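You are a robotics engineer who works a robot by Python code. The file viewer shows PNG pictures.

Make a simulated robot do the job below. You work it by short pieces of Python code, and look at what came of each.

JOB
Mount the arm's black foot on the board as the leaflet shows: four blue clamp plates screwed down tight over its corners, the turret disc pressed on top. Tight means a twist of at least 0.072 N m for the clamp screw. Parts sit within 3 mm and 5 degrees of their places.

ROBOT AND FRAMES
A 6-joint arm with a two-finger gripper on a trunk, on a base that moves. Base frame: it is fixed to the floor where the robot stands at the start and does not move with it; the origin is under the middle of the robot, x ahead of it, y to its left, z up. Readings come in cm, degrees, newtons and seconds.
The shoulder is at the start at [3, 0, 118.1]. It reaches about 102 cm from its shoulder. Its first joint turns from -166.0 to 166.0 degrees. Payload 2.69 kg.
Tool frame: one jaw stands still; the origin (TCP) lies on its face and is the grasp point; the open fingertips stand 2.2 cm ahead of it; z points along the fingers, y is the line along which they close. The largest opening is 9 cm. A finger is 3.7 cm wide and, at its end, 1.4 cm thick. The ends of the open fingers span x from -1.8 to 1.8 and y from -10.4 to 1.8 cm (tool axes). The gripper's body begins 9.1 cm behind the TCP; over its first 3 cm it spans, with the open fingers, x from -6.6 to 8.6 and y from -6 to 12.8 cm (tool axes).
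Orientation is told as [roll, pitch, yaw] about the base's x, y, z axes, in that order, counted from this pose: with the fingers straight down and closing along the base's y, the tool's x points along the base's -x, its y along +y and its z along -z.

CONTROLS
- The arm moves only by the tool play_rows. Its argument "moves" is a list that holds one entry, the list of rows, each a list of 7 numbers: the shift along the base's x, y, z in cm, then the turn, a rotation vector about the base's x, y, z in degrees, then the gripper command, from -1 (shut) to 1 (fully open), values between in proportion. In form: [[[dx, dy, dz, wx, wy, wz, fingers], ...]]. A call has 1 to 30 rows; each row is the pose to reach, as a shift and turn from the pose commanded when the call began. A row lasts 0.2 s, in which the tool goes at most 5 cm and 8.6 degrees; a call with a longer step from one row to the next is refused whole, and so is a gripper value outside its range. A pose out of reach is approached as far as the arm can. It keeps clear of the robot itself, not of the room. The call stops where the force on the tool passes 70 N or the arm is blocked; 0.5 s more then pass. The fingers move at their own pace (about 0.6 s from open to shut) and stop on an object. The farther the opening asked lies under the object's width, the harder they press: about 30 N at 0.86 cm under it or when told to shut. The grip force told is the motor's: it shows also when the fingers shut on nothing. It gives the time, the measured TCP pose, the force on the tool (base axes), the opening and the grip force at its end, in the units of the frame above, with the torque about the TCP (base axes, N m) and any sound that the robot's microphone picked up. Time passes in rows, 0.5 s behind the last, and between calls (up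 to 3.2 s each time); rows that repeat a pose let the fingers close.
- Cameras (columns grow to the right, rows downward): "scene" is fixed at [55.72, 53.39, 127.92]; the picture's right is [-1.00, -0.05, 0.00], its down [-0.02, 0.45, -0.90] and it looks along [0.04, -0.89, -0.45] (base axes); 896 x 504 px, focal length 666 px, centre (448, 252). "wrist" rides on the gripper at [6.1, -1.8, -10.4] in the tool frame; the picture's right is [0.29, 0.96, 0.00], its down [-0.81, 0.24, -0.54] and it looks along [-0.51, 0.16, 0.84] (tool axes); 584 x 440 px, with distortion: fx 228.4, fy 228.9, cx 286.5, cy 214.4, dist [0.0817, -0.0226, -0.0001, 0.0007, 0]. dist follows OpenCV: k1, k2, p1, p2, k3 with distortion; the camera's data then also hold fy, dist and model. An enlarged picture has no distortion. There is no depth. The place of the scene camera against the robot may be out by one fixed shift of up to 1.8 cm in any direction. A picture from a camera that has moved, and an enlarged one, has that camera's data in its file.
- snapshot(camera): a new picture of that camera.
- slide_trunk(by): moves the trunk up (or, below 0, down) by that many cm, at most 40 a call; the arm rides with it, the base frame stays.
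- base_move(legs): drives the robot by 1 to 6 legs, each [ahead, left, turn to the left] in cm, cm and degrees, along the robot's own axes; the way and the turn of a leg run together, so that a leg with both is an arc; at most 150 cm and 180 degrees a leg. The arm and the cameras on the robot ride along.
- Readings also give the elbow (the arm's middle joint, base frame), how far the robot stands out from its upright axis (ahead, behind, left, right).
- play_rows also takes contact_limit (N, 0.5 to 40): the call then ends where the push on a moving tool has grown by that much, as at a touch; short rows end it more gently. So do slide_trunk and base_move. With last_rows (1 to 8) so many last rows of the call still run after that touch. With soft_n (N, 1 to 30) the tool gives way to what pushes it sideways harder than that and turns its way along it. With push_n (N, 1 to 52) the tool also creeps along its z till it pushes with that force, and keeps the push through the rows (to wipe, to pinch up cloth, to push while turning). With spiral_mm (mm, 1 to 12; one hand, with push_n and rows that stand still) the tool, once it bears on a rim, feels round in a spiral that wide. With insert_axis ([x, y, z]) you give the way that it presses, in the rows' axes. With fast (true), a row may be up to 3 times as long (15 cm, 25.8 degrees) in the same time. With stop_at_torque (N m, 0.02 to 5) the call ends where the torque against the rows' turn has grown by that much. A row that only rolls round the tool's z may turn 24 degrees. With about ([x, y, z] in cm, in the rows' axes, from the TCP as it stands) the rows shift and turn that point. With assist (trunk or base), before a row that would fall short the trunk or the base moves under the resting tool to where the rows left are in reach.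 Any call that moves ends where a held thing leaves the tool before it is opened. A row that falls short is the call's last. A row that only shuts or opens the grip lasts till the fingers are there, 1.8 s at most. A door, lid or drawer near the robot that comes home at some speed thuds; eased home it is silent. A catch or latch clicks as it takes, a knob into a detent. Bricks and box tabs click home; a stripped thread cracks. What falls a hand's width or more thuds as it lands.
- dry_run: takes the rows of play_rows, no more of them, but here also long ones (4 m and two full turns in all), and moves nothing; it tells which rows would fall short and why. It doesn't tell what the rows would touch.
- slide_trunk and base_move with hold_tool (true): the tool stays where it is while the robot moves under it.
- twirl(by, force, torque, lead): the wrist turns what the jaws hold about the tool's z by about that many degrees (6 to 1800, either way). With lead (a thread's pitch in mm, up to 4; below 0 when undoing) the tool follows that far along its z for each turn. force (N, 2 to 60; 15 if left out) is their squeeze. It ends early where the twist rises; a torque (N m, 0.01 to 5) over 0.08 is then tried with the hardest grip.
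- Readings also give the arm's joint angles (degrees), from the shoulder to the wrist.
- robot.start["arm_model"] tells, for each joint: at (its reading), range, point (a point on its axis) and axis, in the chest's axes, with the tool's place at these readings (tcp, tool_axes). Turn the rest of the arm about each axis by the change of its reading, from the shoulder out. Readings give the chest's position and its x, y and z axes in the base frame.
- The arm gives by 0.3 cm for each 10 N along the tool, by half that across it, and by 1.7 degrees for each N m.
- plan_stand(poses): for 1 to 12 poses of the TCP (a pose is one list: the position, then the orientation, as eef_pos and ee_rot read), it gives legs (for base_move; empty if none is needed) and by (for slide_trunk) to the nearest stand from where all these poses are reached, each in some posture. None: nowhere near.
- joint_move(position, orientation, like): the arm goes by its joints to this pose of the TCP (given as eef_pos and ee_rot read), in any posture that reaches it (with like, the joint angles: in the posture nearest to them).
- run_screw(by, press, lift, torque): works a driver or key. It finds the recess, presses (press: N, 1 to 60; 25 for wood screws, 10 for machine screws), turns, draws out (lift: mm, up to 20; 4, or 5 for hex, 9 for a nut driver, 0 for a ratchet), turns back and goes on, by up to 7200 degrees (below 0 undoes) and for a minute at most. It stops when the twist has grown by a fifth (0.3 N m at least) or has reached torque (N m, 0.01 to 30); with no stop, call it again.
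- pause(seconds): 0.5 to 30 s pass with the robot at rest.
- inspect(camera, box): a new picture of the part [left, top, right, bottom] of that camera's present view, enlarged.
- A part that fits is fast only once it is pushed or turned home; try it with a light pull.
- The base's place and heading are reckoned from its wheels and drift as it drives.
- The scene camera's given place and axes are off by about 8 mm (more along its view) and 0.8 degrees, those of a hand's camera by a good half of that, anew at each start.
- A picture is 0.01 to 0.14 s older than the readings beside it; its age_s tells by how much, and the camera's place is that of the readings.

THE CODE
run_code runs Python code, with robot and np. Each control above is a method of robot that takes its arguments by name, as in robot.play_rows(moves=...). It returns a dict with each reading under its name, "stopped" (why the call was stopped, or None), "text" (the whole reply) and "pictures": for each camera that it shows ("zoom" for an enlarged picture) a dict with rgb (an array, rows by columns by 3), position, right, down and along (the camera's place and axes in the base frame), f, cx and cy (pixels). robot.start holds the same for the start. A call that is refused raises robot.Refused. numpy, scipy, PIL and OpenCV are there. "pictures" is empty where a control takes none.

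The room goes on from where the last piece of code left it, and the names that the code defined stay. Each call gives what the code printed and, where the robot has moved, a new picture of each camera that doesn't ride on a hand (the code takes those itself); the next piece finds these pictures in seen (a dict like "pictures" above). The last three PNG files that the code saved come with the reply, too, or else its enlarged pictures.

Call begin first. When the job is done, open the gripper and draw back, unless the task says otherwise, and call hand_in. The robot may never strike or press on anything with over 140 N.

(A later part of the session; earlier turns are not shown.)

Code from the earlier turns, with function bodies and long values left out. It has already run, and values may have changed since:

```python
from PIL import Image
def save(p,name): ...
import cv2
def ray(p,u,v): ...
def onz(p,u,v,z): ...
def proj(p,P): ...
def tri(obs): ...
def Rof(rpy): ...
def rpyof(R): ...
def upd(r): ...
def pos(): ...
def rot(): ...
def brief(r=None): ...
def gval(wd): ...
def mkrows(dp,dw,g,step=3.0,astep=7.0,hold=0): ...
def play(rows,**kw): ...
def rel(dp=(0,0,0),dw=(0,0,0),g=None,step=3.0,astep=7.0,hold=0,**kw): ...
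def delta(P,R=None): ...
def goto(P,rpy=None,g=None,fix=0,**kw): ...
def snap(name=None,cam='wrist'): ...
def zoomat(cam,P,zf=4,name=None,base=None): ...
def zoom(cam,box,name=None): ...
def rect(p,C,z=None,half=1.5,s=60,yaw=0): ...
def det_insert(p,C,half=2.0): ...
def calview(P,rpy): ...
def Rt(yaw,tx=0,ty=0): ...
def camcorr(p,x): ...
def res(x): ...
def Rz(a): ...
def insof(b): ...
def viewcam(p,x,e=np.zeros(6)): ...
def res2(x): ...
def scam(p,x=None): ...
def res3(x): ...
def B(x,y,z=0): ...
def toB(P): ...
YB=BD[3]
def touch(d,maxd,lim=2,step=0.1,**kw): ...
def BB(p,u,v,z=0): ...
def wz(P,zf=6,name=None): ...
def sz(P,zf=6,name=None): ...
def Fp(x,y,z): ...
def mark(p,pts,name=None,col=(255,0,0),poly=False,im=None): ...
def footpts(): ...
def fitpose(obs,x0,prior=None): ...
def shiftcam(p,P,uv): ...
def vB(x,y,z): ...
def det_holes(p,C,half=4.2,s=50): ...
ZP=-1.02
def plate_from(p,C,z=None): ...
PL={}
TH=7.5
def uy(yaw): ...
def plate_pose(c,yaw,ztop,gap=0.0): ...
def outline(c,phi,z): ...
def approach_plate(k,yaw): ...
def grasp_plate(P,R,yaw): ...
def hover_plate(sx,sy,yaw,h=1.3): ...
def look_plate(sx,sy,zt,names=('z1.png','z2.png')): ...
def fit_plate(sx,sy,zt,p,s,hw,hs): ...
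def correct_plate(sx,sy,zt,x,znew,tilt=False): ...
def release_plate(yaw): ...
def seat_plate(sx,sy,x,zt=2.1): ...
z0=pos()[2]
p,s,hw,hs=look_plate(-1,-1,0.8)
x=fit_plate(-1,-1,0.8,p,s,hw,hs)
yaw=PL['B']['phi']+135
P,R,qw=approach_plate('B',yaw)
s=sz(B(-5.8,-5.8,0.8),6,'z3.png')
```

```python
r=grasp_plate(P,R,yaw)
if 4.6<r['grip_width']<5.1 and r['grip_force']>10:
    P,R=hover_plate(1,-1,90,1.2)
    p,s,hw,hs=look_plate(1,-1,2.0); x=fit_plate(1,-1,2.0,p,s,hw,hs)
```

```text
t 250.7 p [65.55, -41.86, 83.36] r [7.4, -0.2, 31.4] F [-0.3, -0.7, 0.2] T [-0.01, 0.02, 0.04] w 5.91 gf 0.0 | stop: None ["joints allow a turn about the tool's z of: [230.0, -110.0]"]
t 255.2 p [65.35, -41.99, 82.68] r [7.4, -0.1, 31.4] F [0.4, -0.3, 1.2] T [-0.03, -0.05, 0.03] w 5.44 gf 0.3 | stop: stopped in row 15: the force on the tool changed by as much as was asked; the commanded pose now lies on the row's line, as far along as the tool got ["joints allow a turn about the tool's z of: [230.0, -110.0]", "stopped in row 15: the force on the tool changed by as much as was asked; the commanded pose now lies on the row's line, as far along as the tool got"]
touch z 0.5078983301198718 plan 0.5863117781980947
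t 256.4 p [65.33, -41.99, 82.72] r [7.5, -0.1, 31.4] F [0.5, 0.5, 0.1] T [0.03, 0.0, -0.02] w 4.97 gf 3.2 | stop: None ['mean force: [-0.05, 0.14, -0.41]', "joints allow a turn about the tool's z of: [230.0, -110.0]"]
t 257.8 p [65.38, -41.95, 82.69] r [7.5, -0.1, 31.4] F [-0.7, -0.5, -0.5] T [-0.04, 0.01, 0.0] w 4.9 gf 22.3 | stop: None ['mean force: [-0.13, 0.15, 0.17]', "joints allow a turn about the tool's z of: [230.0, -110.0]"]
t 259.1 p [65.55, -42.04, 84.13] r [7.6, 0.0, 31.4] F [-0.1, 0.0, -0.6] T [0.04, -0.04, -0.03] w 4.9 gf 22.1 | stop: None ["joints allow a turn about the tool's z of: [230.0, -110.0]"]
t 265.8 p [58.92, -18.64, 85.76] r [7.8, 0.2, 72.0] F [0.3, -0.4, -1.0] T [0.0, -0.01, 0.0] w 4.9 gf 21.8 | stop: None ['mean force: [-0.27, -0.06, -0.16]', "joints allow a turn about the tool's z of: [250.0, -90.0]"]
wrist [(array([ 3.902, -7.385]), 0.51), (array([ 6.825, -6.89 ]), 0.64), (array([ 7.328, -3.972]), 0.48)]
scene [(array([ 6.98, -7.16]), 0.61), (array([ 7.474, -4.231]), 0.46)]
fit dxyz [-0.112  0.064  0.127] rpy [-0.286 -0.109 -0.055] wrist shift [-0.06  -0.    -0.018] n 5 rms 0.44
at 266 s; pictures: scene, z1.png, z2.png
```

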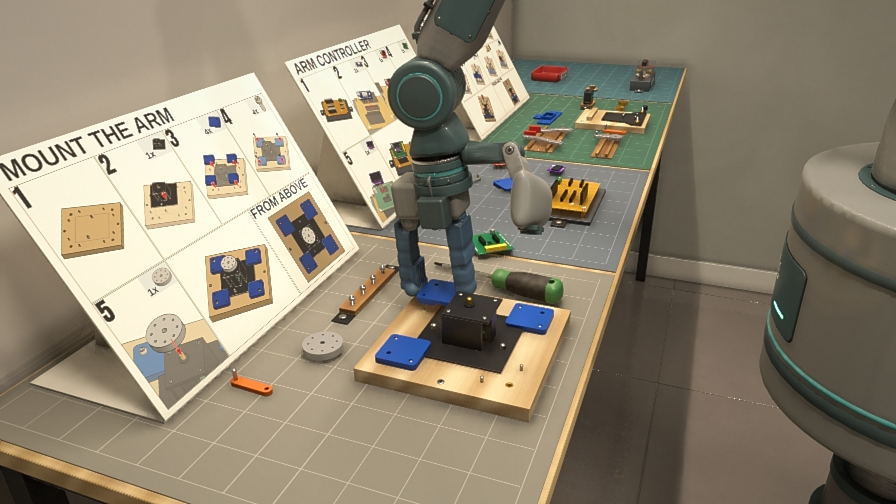

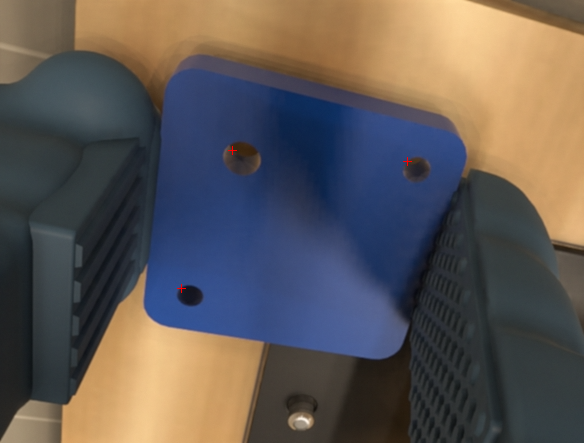

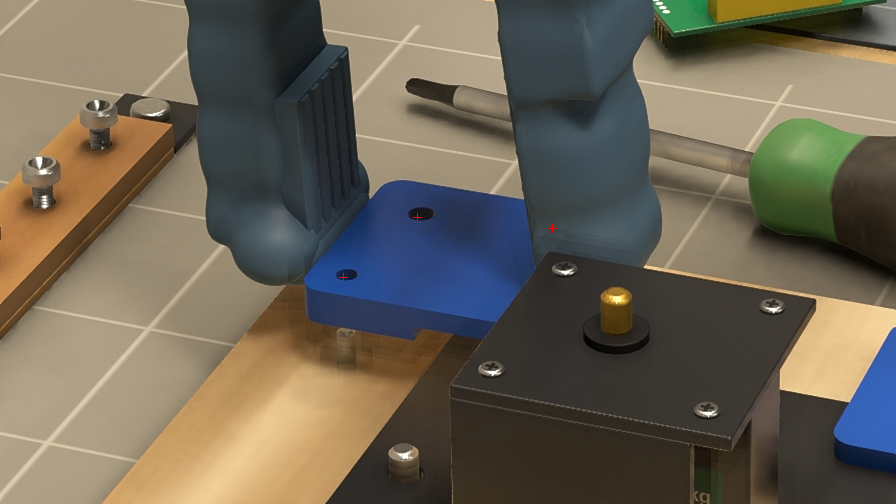

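```python
def seat_plate(sx,sy,x,zt=2.0):
    for i,zn in enumerate((1.8,1.72,1.68,1.66)):
        y=x.copy(); y[:3]*=(0.9 if i==0 else 0.55)
        r=correct_plate(sx,sy,zt,y,zn); zt=zn
        p,s,hw,hs=look_plate(sx,sy,zt); x=fit_plate(sx,sy,zt,p,s,hw,hs)
        if np.hypot(x[0],x[1])<0.06 and abs(x[5])<0.6: break
    if np.hypot(x[0],x[1])>0.12: print('not aligned'); return
    r=rel(vB(-0.4*x[0],-0.4*x[1],0))
    z0=pos()[2]
    r=touch([0,0,-1],1.25,4,step=0.07); brief(); print('went',z0-pos()[2])
    p,s,hw,hs=look_plate(sx,sy,0.8); x=fit_plate(sx,sy,0.8,p,s,hw,hs)
    return x
x=seat_plate(1,-1,x)
```

```text
wrist [(array([ 4.165, -7.502]), 0.5), (array([ 7.056, -7.011]), 0.64), (array([ 7.552, -4.125]), 0.47)]
scene [(array([ 6.989, -7.095]), 0.61), (array([ 7.474, -4.174]), 0.46)]
fit dxyz [-0.023 -0.062  0.021] rpy [-0.242  0.212  0.074] wrist shift [ 0.079  0.047 -0.016] n 5 rms 0.5
wrist [(array([ 4.105, -7.519]), 0.5), (array([ 7.002, -7.032]), 0.64), (array([ 7.502, -4.146]), 0.47)]
scene [(array([ 6.98 , -7.078]), 0.61), (array([ 7.469, -4.157]), 0.46)]
fit dxyz [-0.026 -0.056  0.016] rpy [-0.224  0.344 -0.002] wrist shift [ 0.03   0.024 -0.013] n 5 rms 0.24
wrist [(array([ 4.096, -7.498]), 0.5), (array([ 6.993, -7.012]), 0.64), (array([ 7.498, -4.12 ]), 0.47)]
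scene [(array([ 6.984, -7.08 ]), 0.61), (array([ 7.472, -4.159]), 0.46)]
fit dxyz [-0.031 -0.04   0.026] rpy [-0.219  0.32  -0.013] wrist shift [ 0.029  0.024 -0.012] n 5 rms 0.26
t 270.7 p [59.07, -18.78, 85.13] r [7.7, 0.1, 72.0] F [0.1, -0.6, 2.5] T [-0.03, -0.02, -0.02] w 4.9 gf 21.8 | stop: stopped in row 7: the force on the tool changed by as much as was asked; the commanded pose now lies on the row's line, as far along as the tool got ["joints allow a turn about the tool's z of: [250.0, -90.0]", "stopped in row 7: the force on the tool changed by as much as was asked; the commanded pose now lies on the row's line, as far along as the tool got"]
went 0.28000000000000114
wrist [(array([ 4.089, -7.209]), 0.53), (array([ 7.147, -6.694]), 0.68), (array([ 7.677, -3.628]), 0.5)]
scene [(array([ 7.518, -8.043]), 0.62), (array([ 8.015, -5.08 ]), 0.46)]
fit dxyz [0.132 0.116 0.401] rpy [ 1.032 -0.483 -0.426] wrist shift [-0.   -0.    0.07] n 3 rms 1.13
at 271 s; pictures: scene, z1.png, z2.png
```

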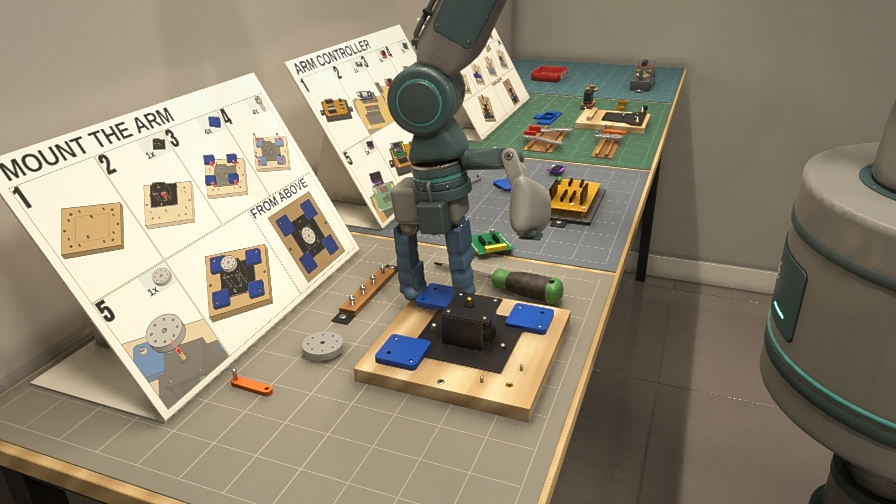

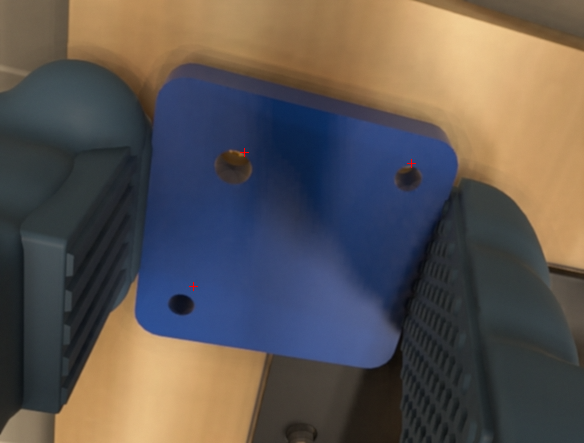

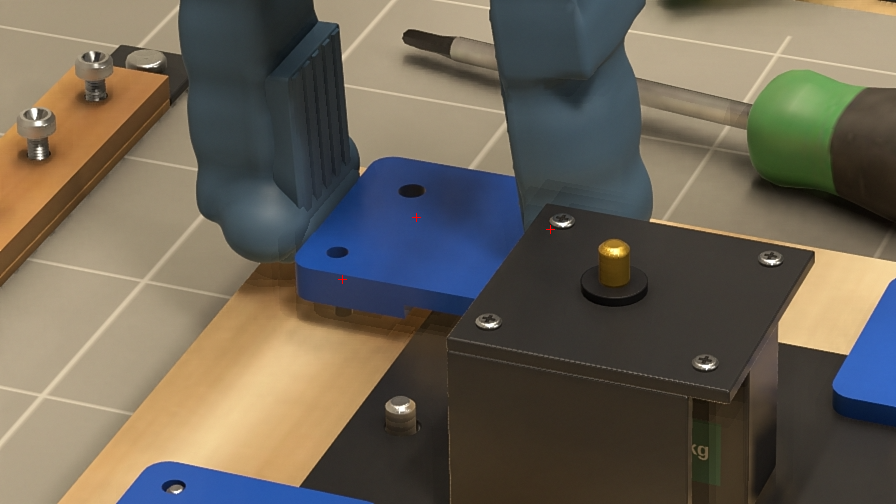

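```python
x=fit_plate(1,-1,1.5,p,s,hw,hs)
pr=wz(B(4.5,0,0.88),6); mark(pr,[B(4.5,0,0.88)],'z3.png')
```

```text
fit dxyz [-0.118  0.056  0.547] rpy [ 0.387 -1.48  -0.639] wrist shift [-0.058  0.034  0.001] n 4 rms 1.33
at 271 s; pictures: z3.png
```

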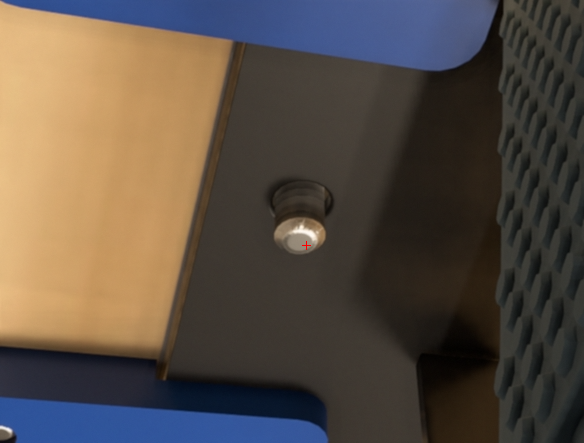

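```python
p,s,hw,hs=look_plate(1,-1,1.5)
_,e=shiftcam(pr,B(4.5,0,0.88),(299,241)); print('pin says wrist shift',Rz(YB).T@e)
x=fit_plate(1,-1,1.5,p,s,hw,hs)
p2=dict(p); p2['position']=p['position']+e
x=fit_plate(1,-1,1.5,p2,s,hw,hs)
```

```text
wrist [(array([ 4.263, -7.487]), 0.5), (array([ 7.138, -7.   ]), 0.64), (array([ 7.637, -4.115]), 0.47)]
scene [(array([ 7.038, -6.914]), 0.61), (array([ 7.53 , -3.998]), 0.46)]
pin says wrist shift [-0.086  0.019  0.037]
fit dxyz [ 0.078  0.005 -0.054] rpy [-0.193  0.067 -0.001] wrist shift [ 0.062  0.024 -0.006] n 5 rms 0.39
fit dxyz [ 0.055  0.052 -0.024] rpy [-0.168  0.075  0.002] wrist shift [-0.     0.002 -0.007] n 5 rms 0.15
at 271 s; pictures: z1.png, z2.png
```

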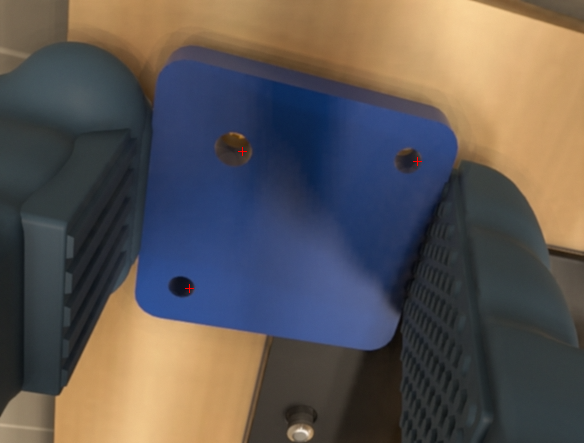

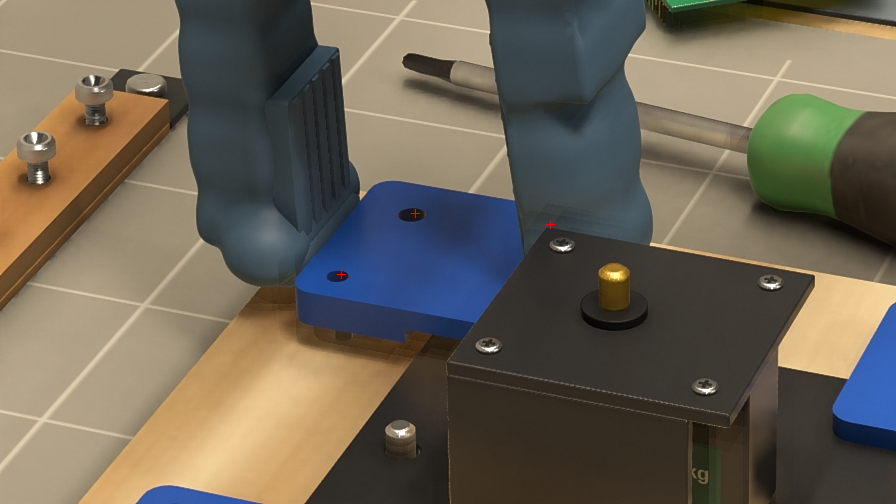

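```python
r=rel(vB(-0.07,-0.065,0.02),hold=2); brief()
z0=pos()[2]
r=touch([0,0,-1],0.95,4,step=0.07); brief(); print('went',z0-pos()[2])
zt=0.8 if z0-pos()[2]>0.4 else 1.5
p,s,hw,hs=look_plate(1,-1,zt); x=fit_plate(1,-1,zt,p,s,hw,hs)
```

```text
t 271.5 p [58.96, -18.68, 85.34] r [7.9, 0.2, 72.0] F [0.1, -0.4, 0.0] T [0.03, -0.02, 0.0] w 4.9 gf 22.4 | stop: None ['mean force: [-0.16, -0.12, -0.54]', "joints allow a turn about the tool's z of: [250.0, -90.0]"]
t 274.6 p [58.86, -18.76, 84.39] r [7.7, 0.1, 72.0] F [-0.1, -0.3, 0.9] T [-0.02, -0.06, -0.03] w 4.9 gf 22.0 | stop: stopped in row 13: the force on the tool changed by as much as was asked; the commanded pose now lies on the row's line, as far along as the tool got ["joints allow a turn about the tool's z of: [250.0, -90.0]", "stopped in row 13: the force on the tool changed by as much as was asked; the commanded pose now lies on the row's line, as far along as the tool got"]
went 0.9500000000000028
wrist [(array([ 4.091, -7.599]), 0.5), (array([ 6.959, -7.126]), 0.63), (array([ 7.457, -4.255]), 0.48)]
scene [(array([ 6.982, -6.999]), 0.61), (array([ 7.471, -4.072]), 0.48)]
fit dxyz [ 0.018 -0.074 -0.048] rpy [-0.308  0.358 -0.059] wrist shift [-0.05  -0.008 -0.031] n 5 rms 0.38
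at 275 s; pictures: scene, z1.png, z2.png
```

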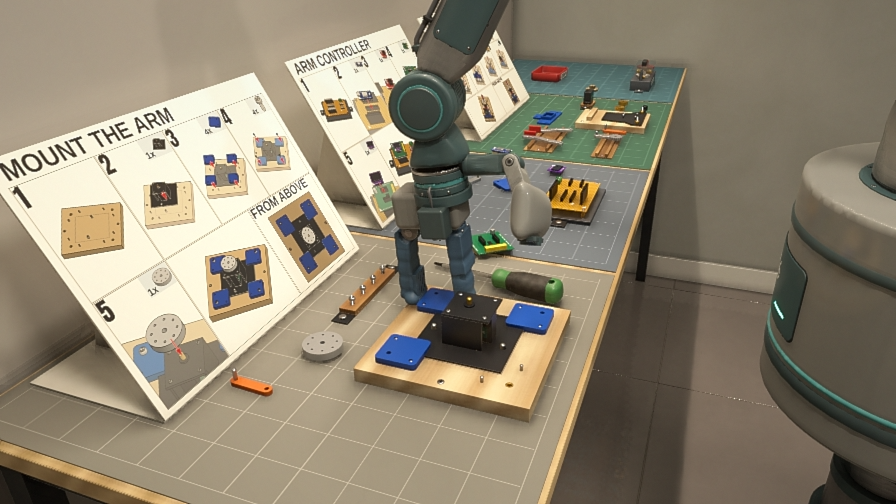

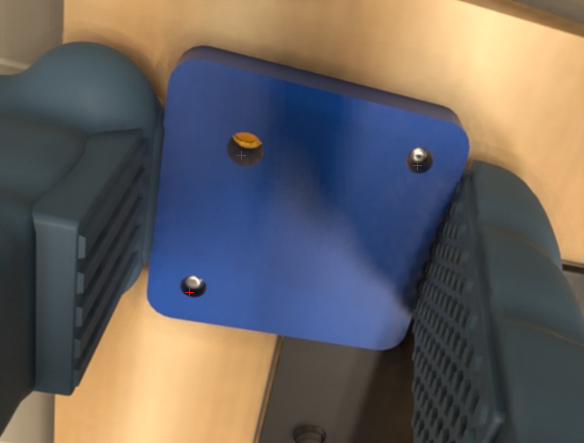

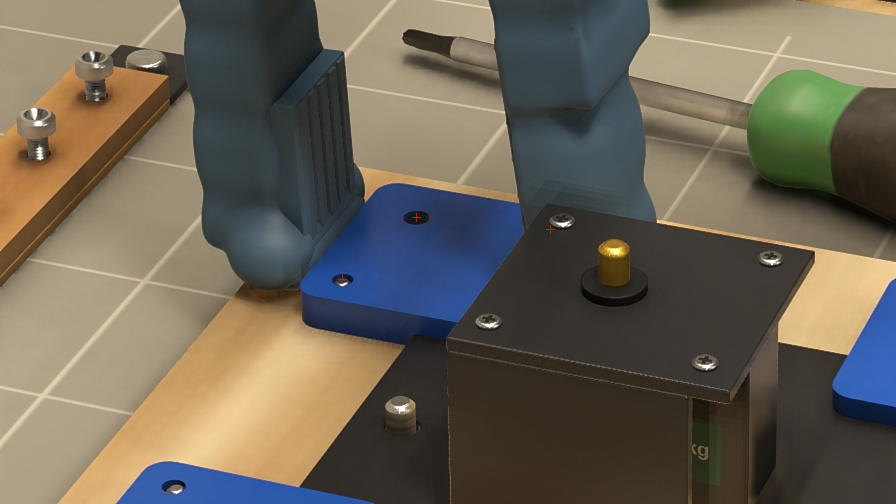

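```python
release_plate(90)
s=sz(B(*PL['D']['c'],-1.0),6); print(plate_from(s,B(*PL['D']['c'],ZP))[0])
yaw=PL['D']['phi']+135
r=goto(B(6,-30,11),Rt(YB+yaw,-TH)); brief()
P,R,qw=approach_plate('D',yaw)
s=sz(B(5.8,-5.8,0.8),6,'z3.png')
```

```text
t 275.7 p [58.9, -18.84, 84.6] r [7.7, 0.2, 72.0] F [0.0, -1.5, -0.6] T [0.02, -0.01, -0.01] w 5.67 gf 0.0 | stop: None ['mean force: [0.43, -0.06, 0.15]', "joints allow a turn about the tool's z of: [250.0, -90.0]"]
t 278.2 p [58.87, -18.68, 92.68] r [7.7, 0.2, 72.0] F [0.6, 0.9, -0.1] T [-0.04, -0.01, -0.03] w 5.67 gf 0.1 | stop: None ["joints allow a turn about the tool's z of: [250.0, -90.0]"]
{'c': array([ 10.659, -53.372]), 'phi': np.float64(-86.43831332012145), 'D': array([2.938, 2.946, 4.807])}
t 281.2 p [53.68, -42.51, 93.17] r [7.5, 0.1, 30.7] F [-0.9, 0.7, -0.9] T [0.0, 0.02, 0.03] w 5.67 gf 0.1 | stop: None ["joints allow a turn about the tool's z of: [240.0, -100.0]"]
t 285.1 p [49.9, -64.07, 84.8] r [7.3, -0.1, 30.3] F [0.4, 0.2, -0.5] T [-0.04, -0.02, -0.01] w 5.95 gf 0.2 | stop: None ["joints allow a turn about the tool's z of: [250.0, -90.0]"]
wrist {'c': array([ 10.63 , -53.465]), 'phi': np.float64(-86.30584186331897), 'D': array([2.929, 2.938, 4.794])}
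scene None
at 285 s; pictures: scene, z1.png, z2.png, z3.png
```

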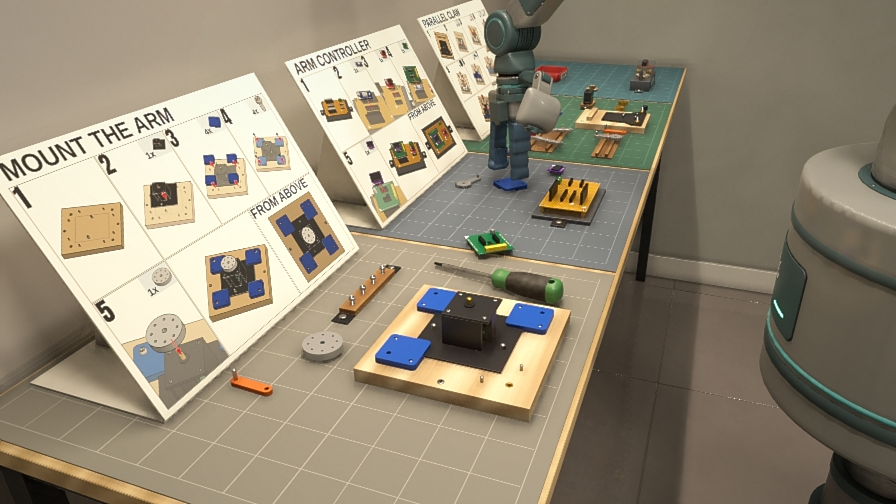

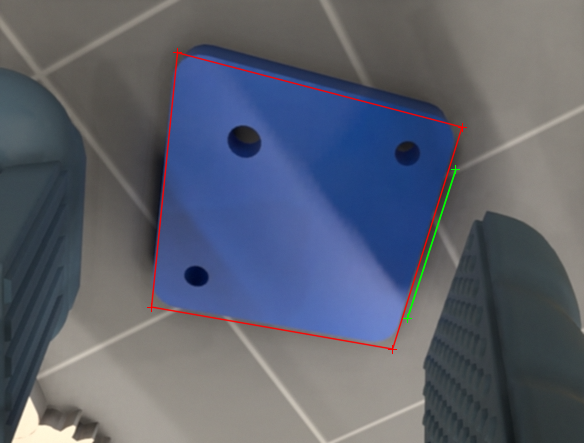

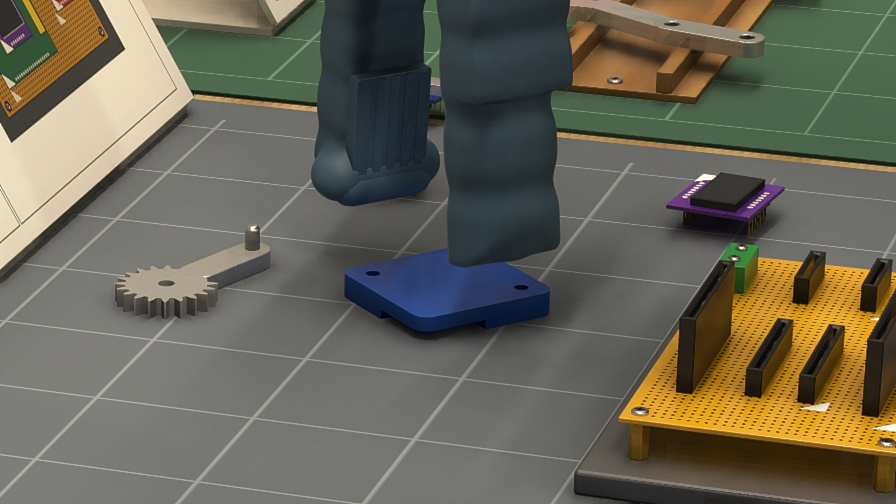

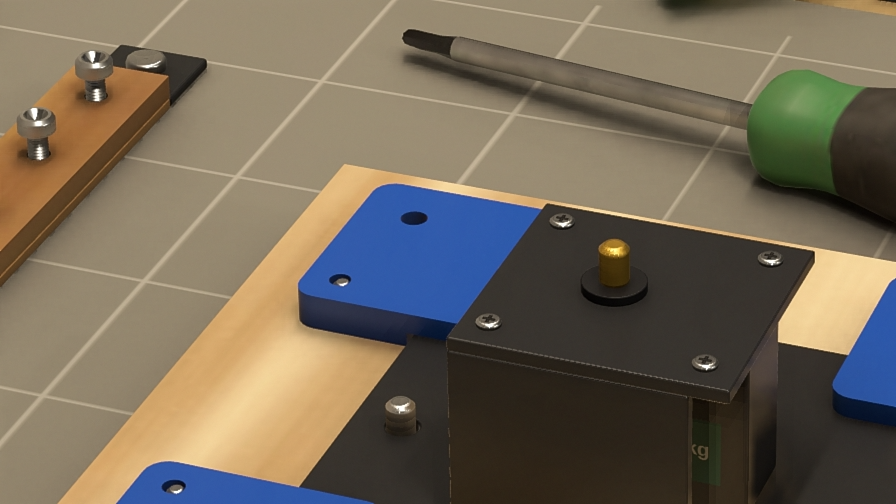

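```python
r=grasp_plate(P,R,yaw)
if 4.6<r['grip_width']<5.1 and r['grip_force']>10:
    P,R=hover_plate(-1,1,-90,1.2)
    p,s,hw,hs=look_plate(-1,1,2.0); x=fit_plate(-1,1,2.0,p,s,hw,hs)
```

```text
t 286.1 p [49.97, -64.02, 83.38] r [7.4, 0.0, 30.8] F [-0.2, 0.0, -0.5] T [-0.01, 0.01, 0.01] w 5.95 gf 0.0 | stop: None ["joints allow a turn about the tool's z of: [250.0, -90.0]"]
t 290.7 p [50.01, -64.22, 82.68] r [7.5, 0.1, 30.7] F [-0.5, -0.6, 1.0] T [-0.07, -0.01, -0.03] w 5.43 gf 0.4 | stop: stopped in row 16: the force on the tool changed by as much as was asked; the commanded pose now lies on the row's line, as far along as the tool got ["joints allow a turn about the tool's z of: [250.0, -90.0]", "stopped in row 16: the force on the tool changed by as much as was asked; the commanded pose now lies on the row's line, as far along as the tool got"]
touch z 0.5078983301198718 plan 0.5863117781980947
t 291.9 p [49.97, -64.25, 82.7] r [7.6, 0.1, 30.7] F [-0.3, 0.2, -0.5] T [-0.02, 0.03, 0.02] w 4.96 gf 3.2 | stop: None ['mean force: [0.05, -0.13, -0.14]', "joints allow a turn about the tool's z of: [250.0, -90.0]"]
t 293.1 p [50.03, -64.18, 82.73] r [7.7, 0.1, 30.8] F [0.5, 0.6, -0.5] T [0.0, 0.01, 0.0] w 4.87 gf 22.3 | stop: None ['mean force: [-0.02, 0.14, 0.05]', "joints allow a turn about the tool's z of: [250.0, -90.0]"]
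t 294.8 p [49.98, -64.16, 84.28] r [7.7, 0.1, 30.8] F [0.1, -0.4, 0.8] T [0.01, -0.02, -0.02] w 4.87 gf 22.0 | stop: None ["joints allow a turn about the tool's z of: [250.0, -90.0]"]
t 304.4 p [55.82, -5.52, 85.89] r [7.7, -0.3, -108.0] F [-0.4, -0.8, -0.3] T [-0.02, -0.03, -0.02] w 4.87 gf 21.8 | stop: None ['mean force: [-0.03, -0.14, -0.22]', "joints allow a turn about the tool's z of: [40.0, -310.0]"]
wrist [(array([-6.885,  6.9  ]), 0.63), (array([-3.938,  7.406]), 0.5)]
scene [(array([-7.362,  3.743]), 0.49), (array([-6.864,  6.664]), 0.6), (array([-3.955,  7.154]), 0.48)]
fit dxyz [ 0.07  -0.09   0.195] rpy [-0.132 -0.22   0.082] wrist shift [ 0.045  0.06  -0.017] n 5 rms 0.56
at 304 s; pictures: scene, z1.png, z2.png
```

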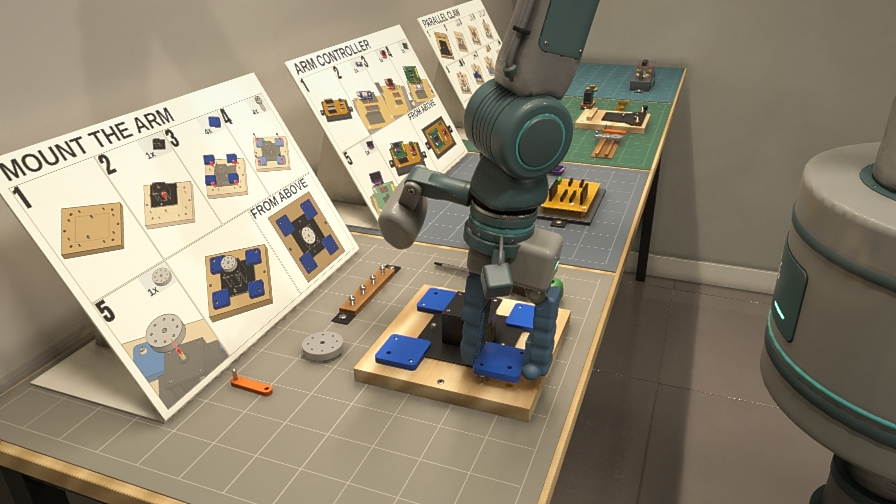

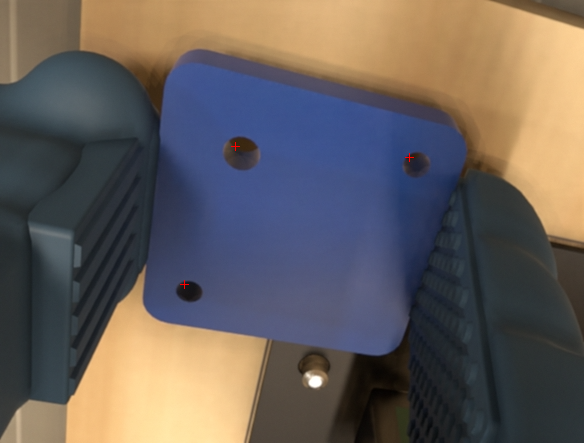

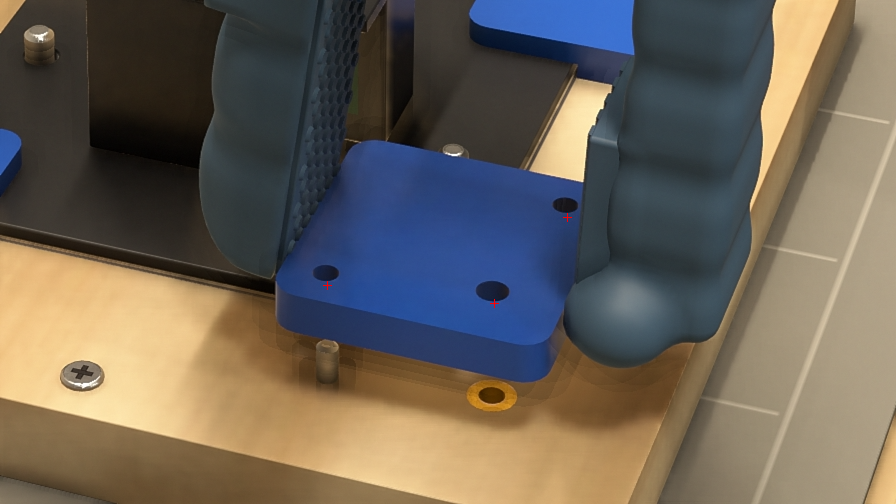

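```python
p2,e=shiftcam(p,B(-4.5,1.2,0.88),(315,380)); print(Rz(YB).T@e)
x=fit_plate(-1,1,2.0,p2,s,hw,hs)
y=x.copy(); y[:2]*=0.9
r=correct_plate(-1,1,2.0,y,1.68); brief()
p,s,hw,hs=look_plate(-1,1,1.68); x=fit_plate(-1,1,1.68,p,s,hw,hs)
pr=wz(B(-4.5,1.2,0.88),6); mark(pr,[B(-4.5,1.2,0.88)],'z3.png')
```

```text
[-0.085 -0.053  0.028]
fit dxyz [ 0.076 -0.112  0.179] rpy [-0.137 -0.224  0.087] wrist shift [-0.037  0.02  -0.002] n 5 rms 0.45
t 305.3 p [55.79, -5.39, 85.44] r [7.4, 0.2, -108.0] F [0.4, -0.2, -0.1] T [0.02, -0.01, 0.01] w 4.87 gf 21.9 | stop: None ['mean force: [-0.04, 0.45, -0.21]', "joints allow a turn about the tool's z of: [30.0, -310.0]"]
wrist [(array([-7.099,  7.025]), 0.63), (array([-4.167,  7.535]), 0.5)]
scene [(array([-7.556,  4.086]), 0.49), (array([-7.058,  6.992]), 0.6), (array([-4.165,  7.489]), 0.48)]
fit dxyz [-0.074  0.054  0.051] rpy [-0.006 -0.104  0.146] wrist shift [-0.012  0.002  0.015] n 5 rms 0.31
at 305 s; pictures: scene, z1.png, z2.png, z3.png
```

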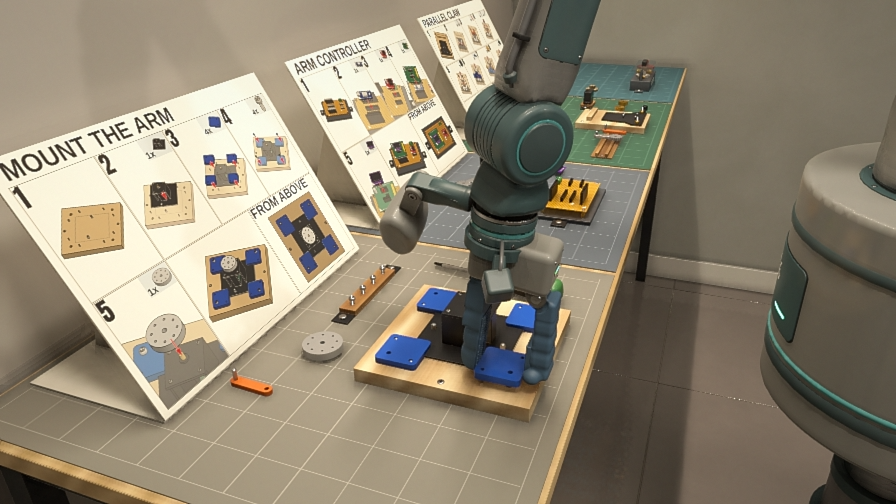

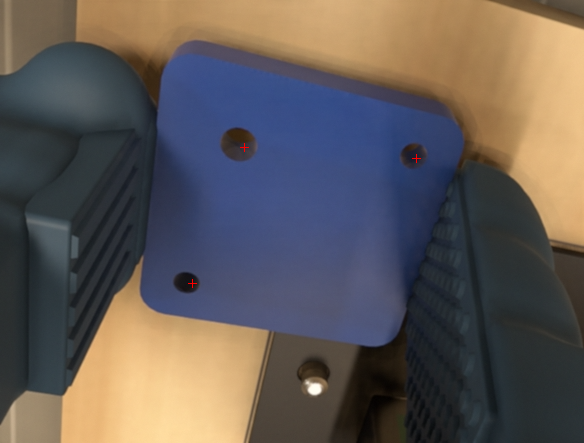

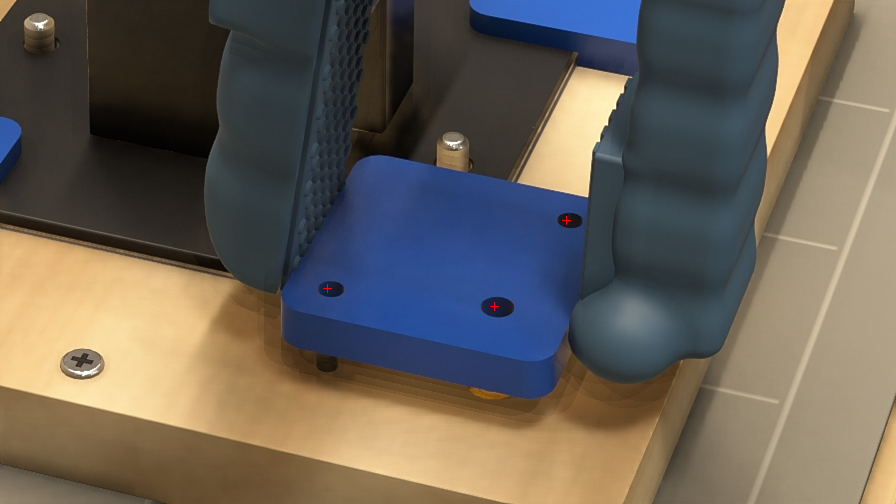

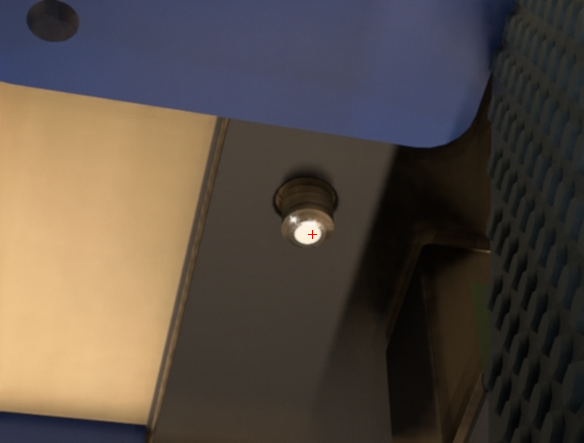

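```python
p2,e=shiftcam(p,B(-4.5,1.2,0.88),(307.5,232)); print(Rz(YB).T@e)
x=fit_plate(-1,1,1.68,p2,s,hw,hs)
r=rel(vB(-0.8*x[0],-0.7*x[1],0),hold=1)
z0=pos()[2]
r=touch([0,0,-1],1.25,4,step=0.07); brief(); print('went',z0-pos()[2])
zt=0.8 if z0-pos()[2]>0.55 else 1.5
p,s,hw,hs=look_plate(-1,1,zt); x=fit_plate(-1,1,zt,p,s,hw,hs)
```

```text
[ 0.851 -3.042  1.756]
fit dxyz [-0.043 -0.058 -0.033] rpy [-0.118 -0.053  0.034] wrist shift [0. 0. 0.] n 3 rms 0.13
t 307.7 p [55.83, -5.34, 85.26] r [7.4, 0.2, -108.0] F [-0.3, 0.3, 1.1] T [0.03, -0.02, 0.01] w 4.87 gf 22.1 | stop: stopped in row 7: the force on the tool changed by as much as was asked; the commanded pose now lies on the row's line, as far along as the tool got ["joints allow a turn about the tool's z of: [30.0, -310.0]", "stopped in row 7: the force on the tool changed by as much as was asked; the commanded pose now lies on the row's line, as far along as the tool got"]
went 0.14000000000000057
wrist [(array([-6.987,  7.148]), 0.63), (array([-4.099,  7.643]), 0.49)]
scene [(array([-7.434,  4.218]), 0.48), (array([-6.935,  7.107]), 0.6), (array([-4.041,  7.612]), 0.48)]
fit dxyz [0.061 0.132 0.014] rpy [0.186 0.028 0.12 ] wrist shift [-0.048  0.013 -0.022] n 5 rms 0.34
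at 308 s; pictures: scene, z1.png, z2.png
```

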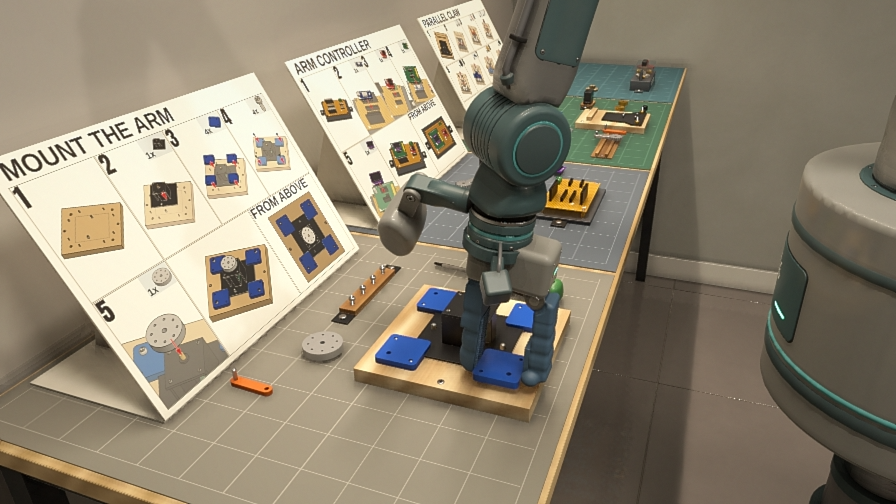

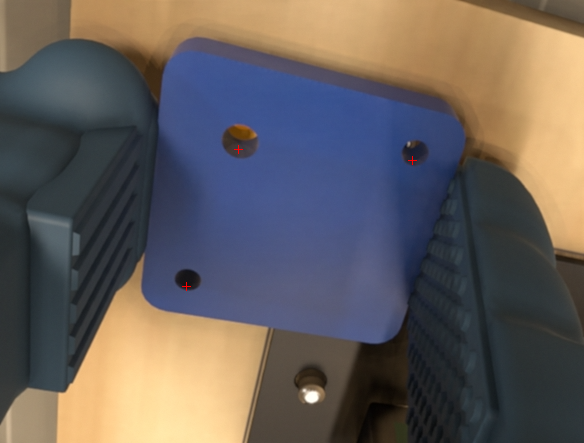

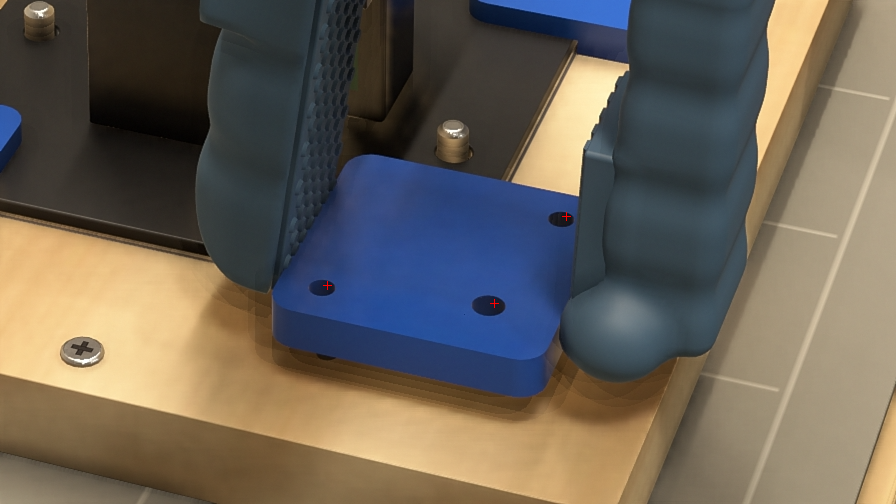

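```python
r=rel(vB(-0.06,-0.12,0.02),hold=2); brief()
z0=pos()[2]
r=touch([0,0,-1],0.95,4,step=0.07); brief(); print('went',z0-pos()[2])
zt=0.8 if z0-pos()[2]>0.45 else 1.5
p,s,hw,hs=look_plate(-1,1,zt); x=fit_plate(-1,1,zt,p,s,hw,hs)
```

```text
t 308.4 p [55.68, -5.47, 85.2] r [7.3, 0.3, -107.9] F [0.1, 0.1, -0.5] T [0.02, 0.03, 0.02] w 4.87 gf 21.9 | stop: None ['mean force: [0.1, 0.03, 0.14]', "joints allow a turn about the tool's z of: [30.0, -310.0]"]
t 311.7 p [55.92, -5.39, 84.56] r [7.4, 0.2, -107.9] F [-0.3, -0.2, 0.7] T [0.0, -0.01, 0.01] w 4.87 gf 22.6 | stop: stopped in row 14: the force on the tool changed by as much as was asked; the commanded pose now lies on the row's line, as far along as the tool got ["joints allow a turn about the tool's z of: [30.0, -310.0]", "stopped in row 14: the force on the tool changed by as much as was asked; the commanded pose now lies on the row's line, as far along as the tool got"]
went 0.6400000000000006
wrist [(array([-7.025,  7.088]), 0.63), (array([-4.136,  7.586]), 0.5)]
scene [(array([-7.508,  4.117]), 0.49), (array([-7.009,  7.004]), 0.6), (array([-4.115,  7.516]), 0.49)]
fit dxyz [-0.019  0.057  0.032] rpy [0.259 0.129 0.135] wrist shift [-0.007  0.032 -0.028] n 5 rms 0.3
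at 312 s; pictures: scene, z1.png, z2.png
```

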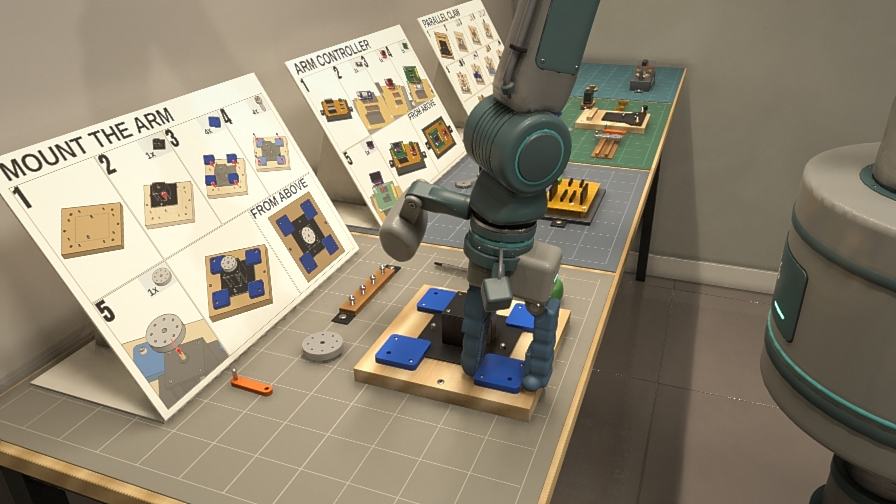

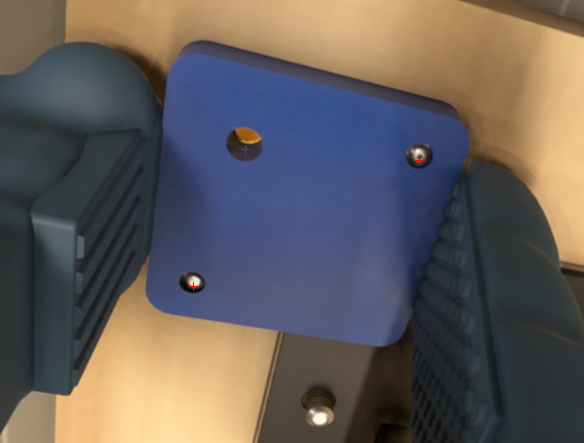

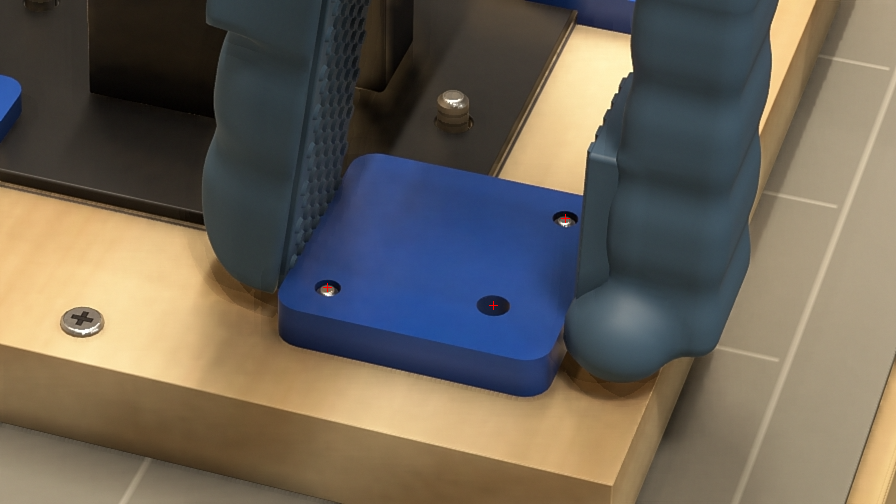

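```python
release_plate(-90)
r=goto(B(15,-3,10.5),Rt(YB-30)); r=goto(B(16,-5.5,8),Rt(YB),g=1.0,hold=2); brief()
Wr=wz(B(17.6,-8.6,0),2.6,'z1.png'); 
r=goto(B(5,-25,14),Rt(YB),hold=1)
Sr=sz(B(17.6,-8.6,-0.5),8,'z2.png'); s=sz(B(0,0,1),3.5,'z3.png')
```

```text
t 312.9 p [55.76, -5.47, 84.64] r [7.3, 0.3, -108.0] F [2.8, -0.1, 0.6] T [0.01, -0.04, 0.02] w 5.7 gf 0.1 | stop: None ['mean force: [2.5, 0.06, 0.21]', "joints allow a turn about the tool's z of: [30.0, -310.0]"]
t 315.8 p [55.83, -5.51, 92.66] r [7.3, 0.2, -107.9] F [0.2, 0.6, 0.3] T [-0.01, 0.01, -0.02] w 5.7 gf 0.0 | stop: None ["joints allow a turn about the tool's z of: [40.0, -300.0]"]
t 319.6 p [70.81, -22.32, 90.22] r [0.2, 0.1, -17.6] F [-0.1, 0.7, -0.5] T [-0.01, -0.02, -0.03] w 8.96 gf 0.0 | stop: None ['mean force: [0.27, -0.33, -0.67]', "joints allow a turn about the tool's z of: [160.0, -180.0]"]
at 322 s; pictures: scene, z1.png, z2.png, z3.png
```

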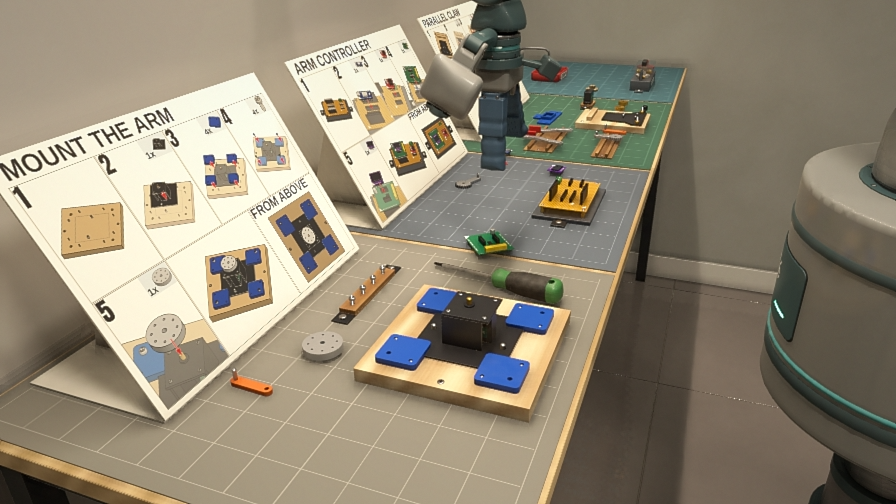

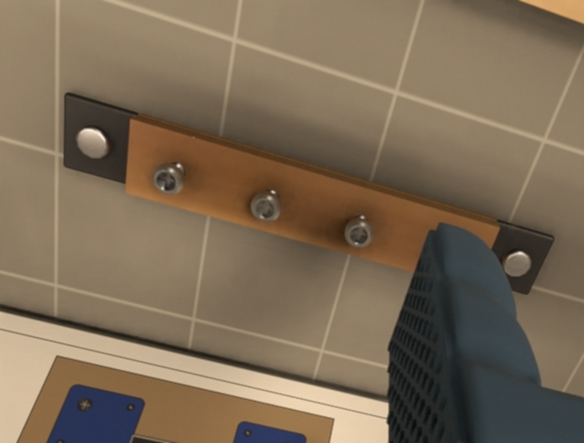

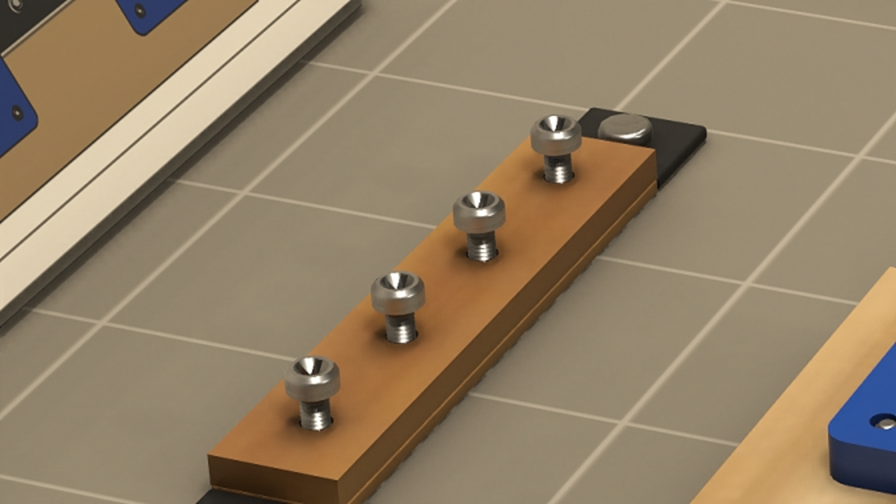

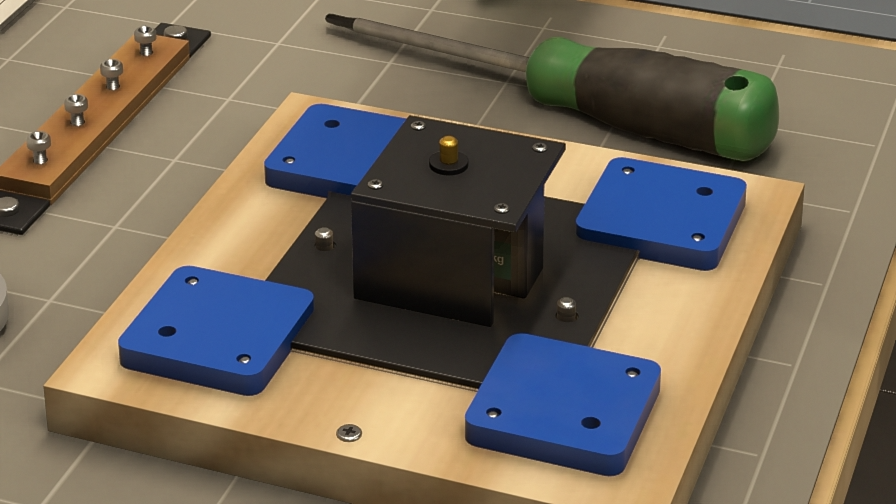

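```python
for k,(a,b) in {'s4':((168,181),(555.5,122.5)),'s3':((264.5,208),(478.5,199.5)),'s2':((358,234),(397.5,280)),'rack--':((130,118),(655,149)),'rack+-':((126,192),(529,132)),'rack-+':((500,226),(339,480))}.items():
    X,e=tri([(Wr,*a),(Sr,*b)]); print(k,toB(X),e)
for z in (-1.0,):
    print([BB(Sr,*uv,z)[:2] for uv in [(208,456),(339,480),(655,149),(316,422),(401,335),(482,254),(559,176)]])
print([BB(Sr,*uv,0.0)[:2] for uv in [(312,365.5),(397.5,280),(478.5,199.5),(555.5,122.5)]])
d=np.linalg.norm(B(17.6,-3.8,0)-Sr['position']); 
print('px per cm',np.linalg.norm(np.diff(proj(Sr,[B(17.6,-3.8,0),B(17.6,-3.8,0)+Sr['right']]),axis=0)), proj(Sr,[B(17.6,-3.8,z) for z in (0,-0.4,-1,-1.8)]))
a=Sr['rgb'][340:450,260:370]; Image.fromarray(cv2.resize(a,None,fx=6,fy=6,interpolation=cv2.INTER_CUBIC)).save('z1.png')
```

```text
s4 [ 17.424 -12.436   0.194] [0.008, 0.008]
s3 [17.464 -9.532  0.126] [0.019, 0.019]
s2 [17.467 -6.554  0.117] [0.024, 0.024]
rack-- [ 16.277 -14.009  -0.928] [0.015, 0.015]
rack+- [ 18.754 -14.006  -1.035] [0.065, 0.065]
rack-+ [16.257 -2.046 -0.942] [0.012, 0.012]
[array([18.695, -2.072]), array([16.321, -2.131]), array([ 16.355, -14.129]), array([17.547, -3.616]), array([17.559, -6.631]), array([17.541, -9.609]), array([ 17.539, -12.629])]
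[array([17.594, -3.735]), array([17.601, -6.744]), array([17.601, -9.741]), array([ 17.608, -12.765])]
px per cm 60.991434560652976 [[313.751 363.575]
 [315.729 384.617]
 [318.681 416.019]
 [322.589 457.59 ]]
at 322 s; pictures: z1.png
```

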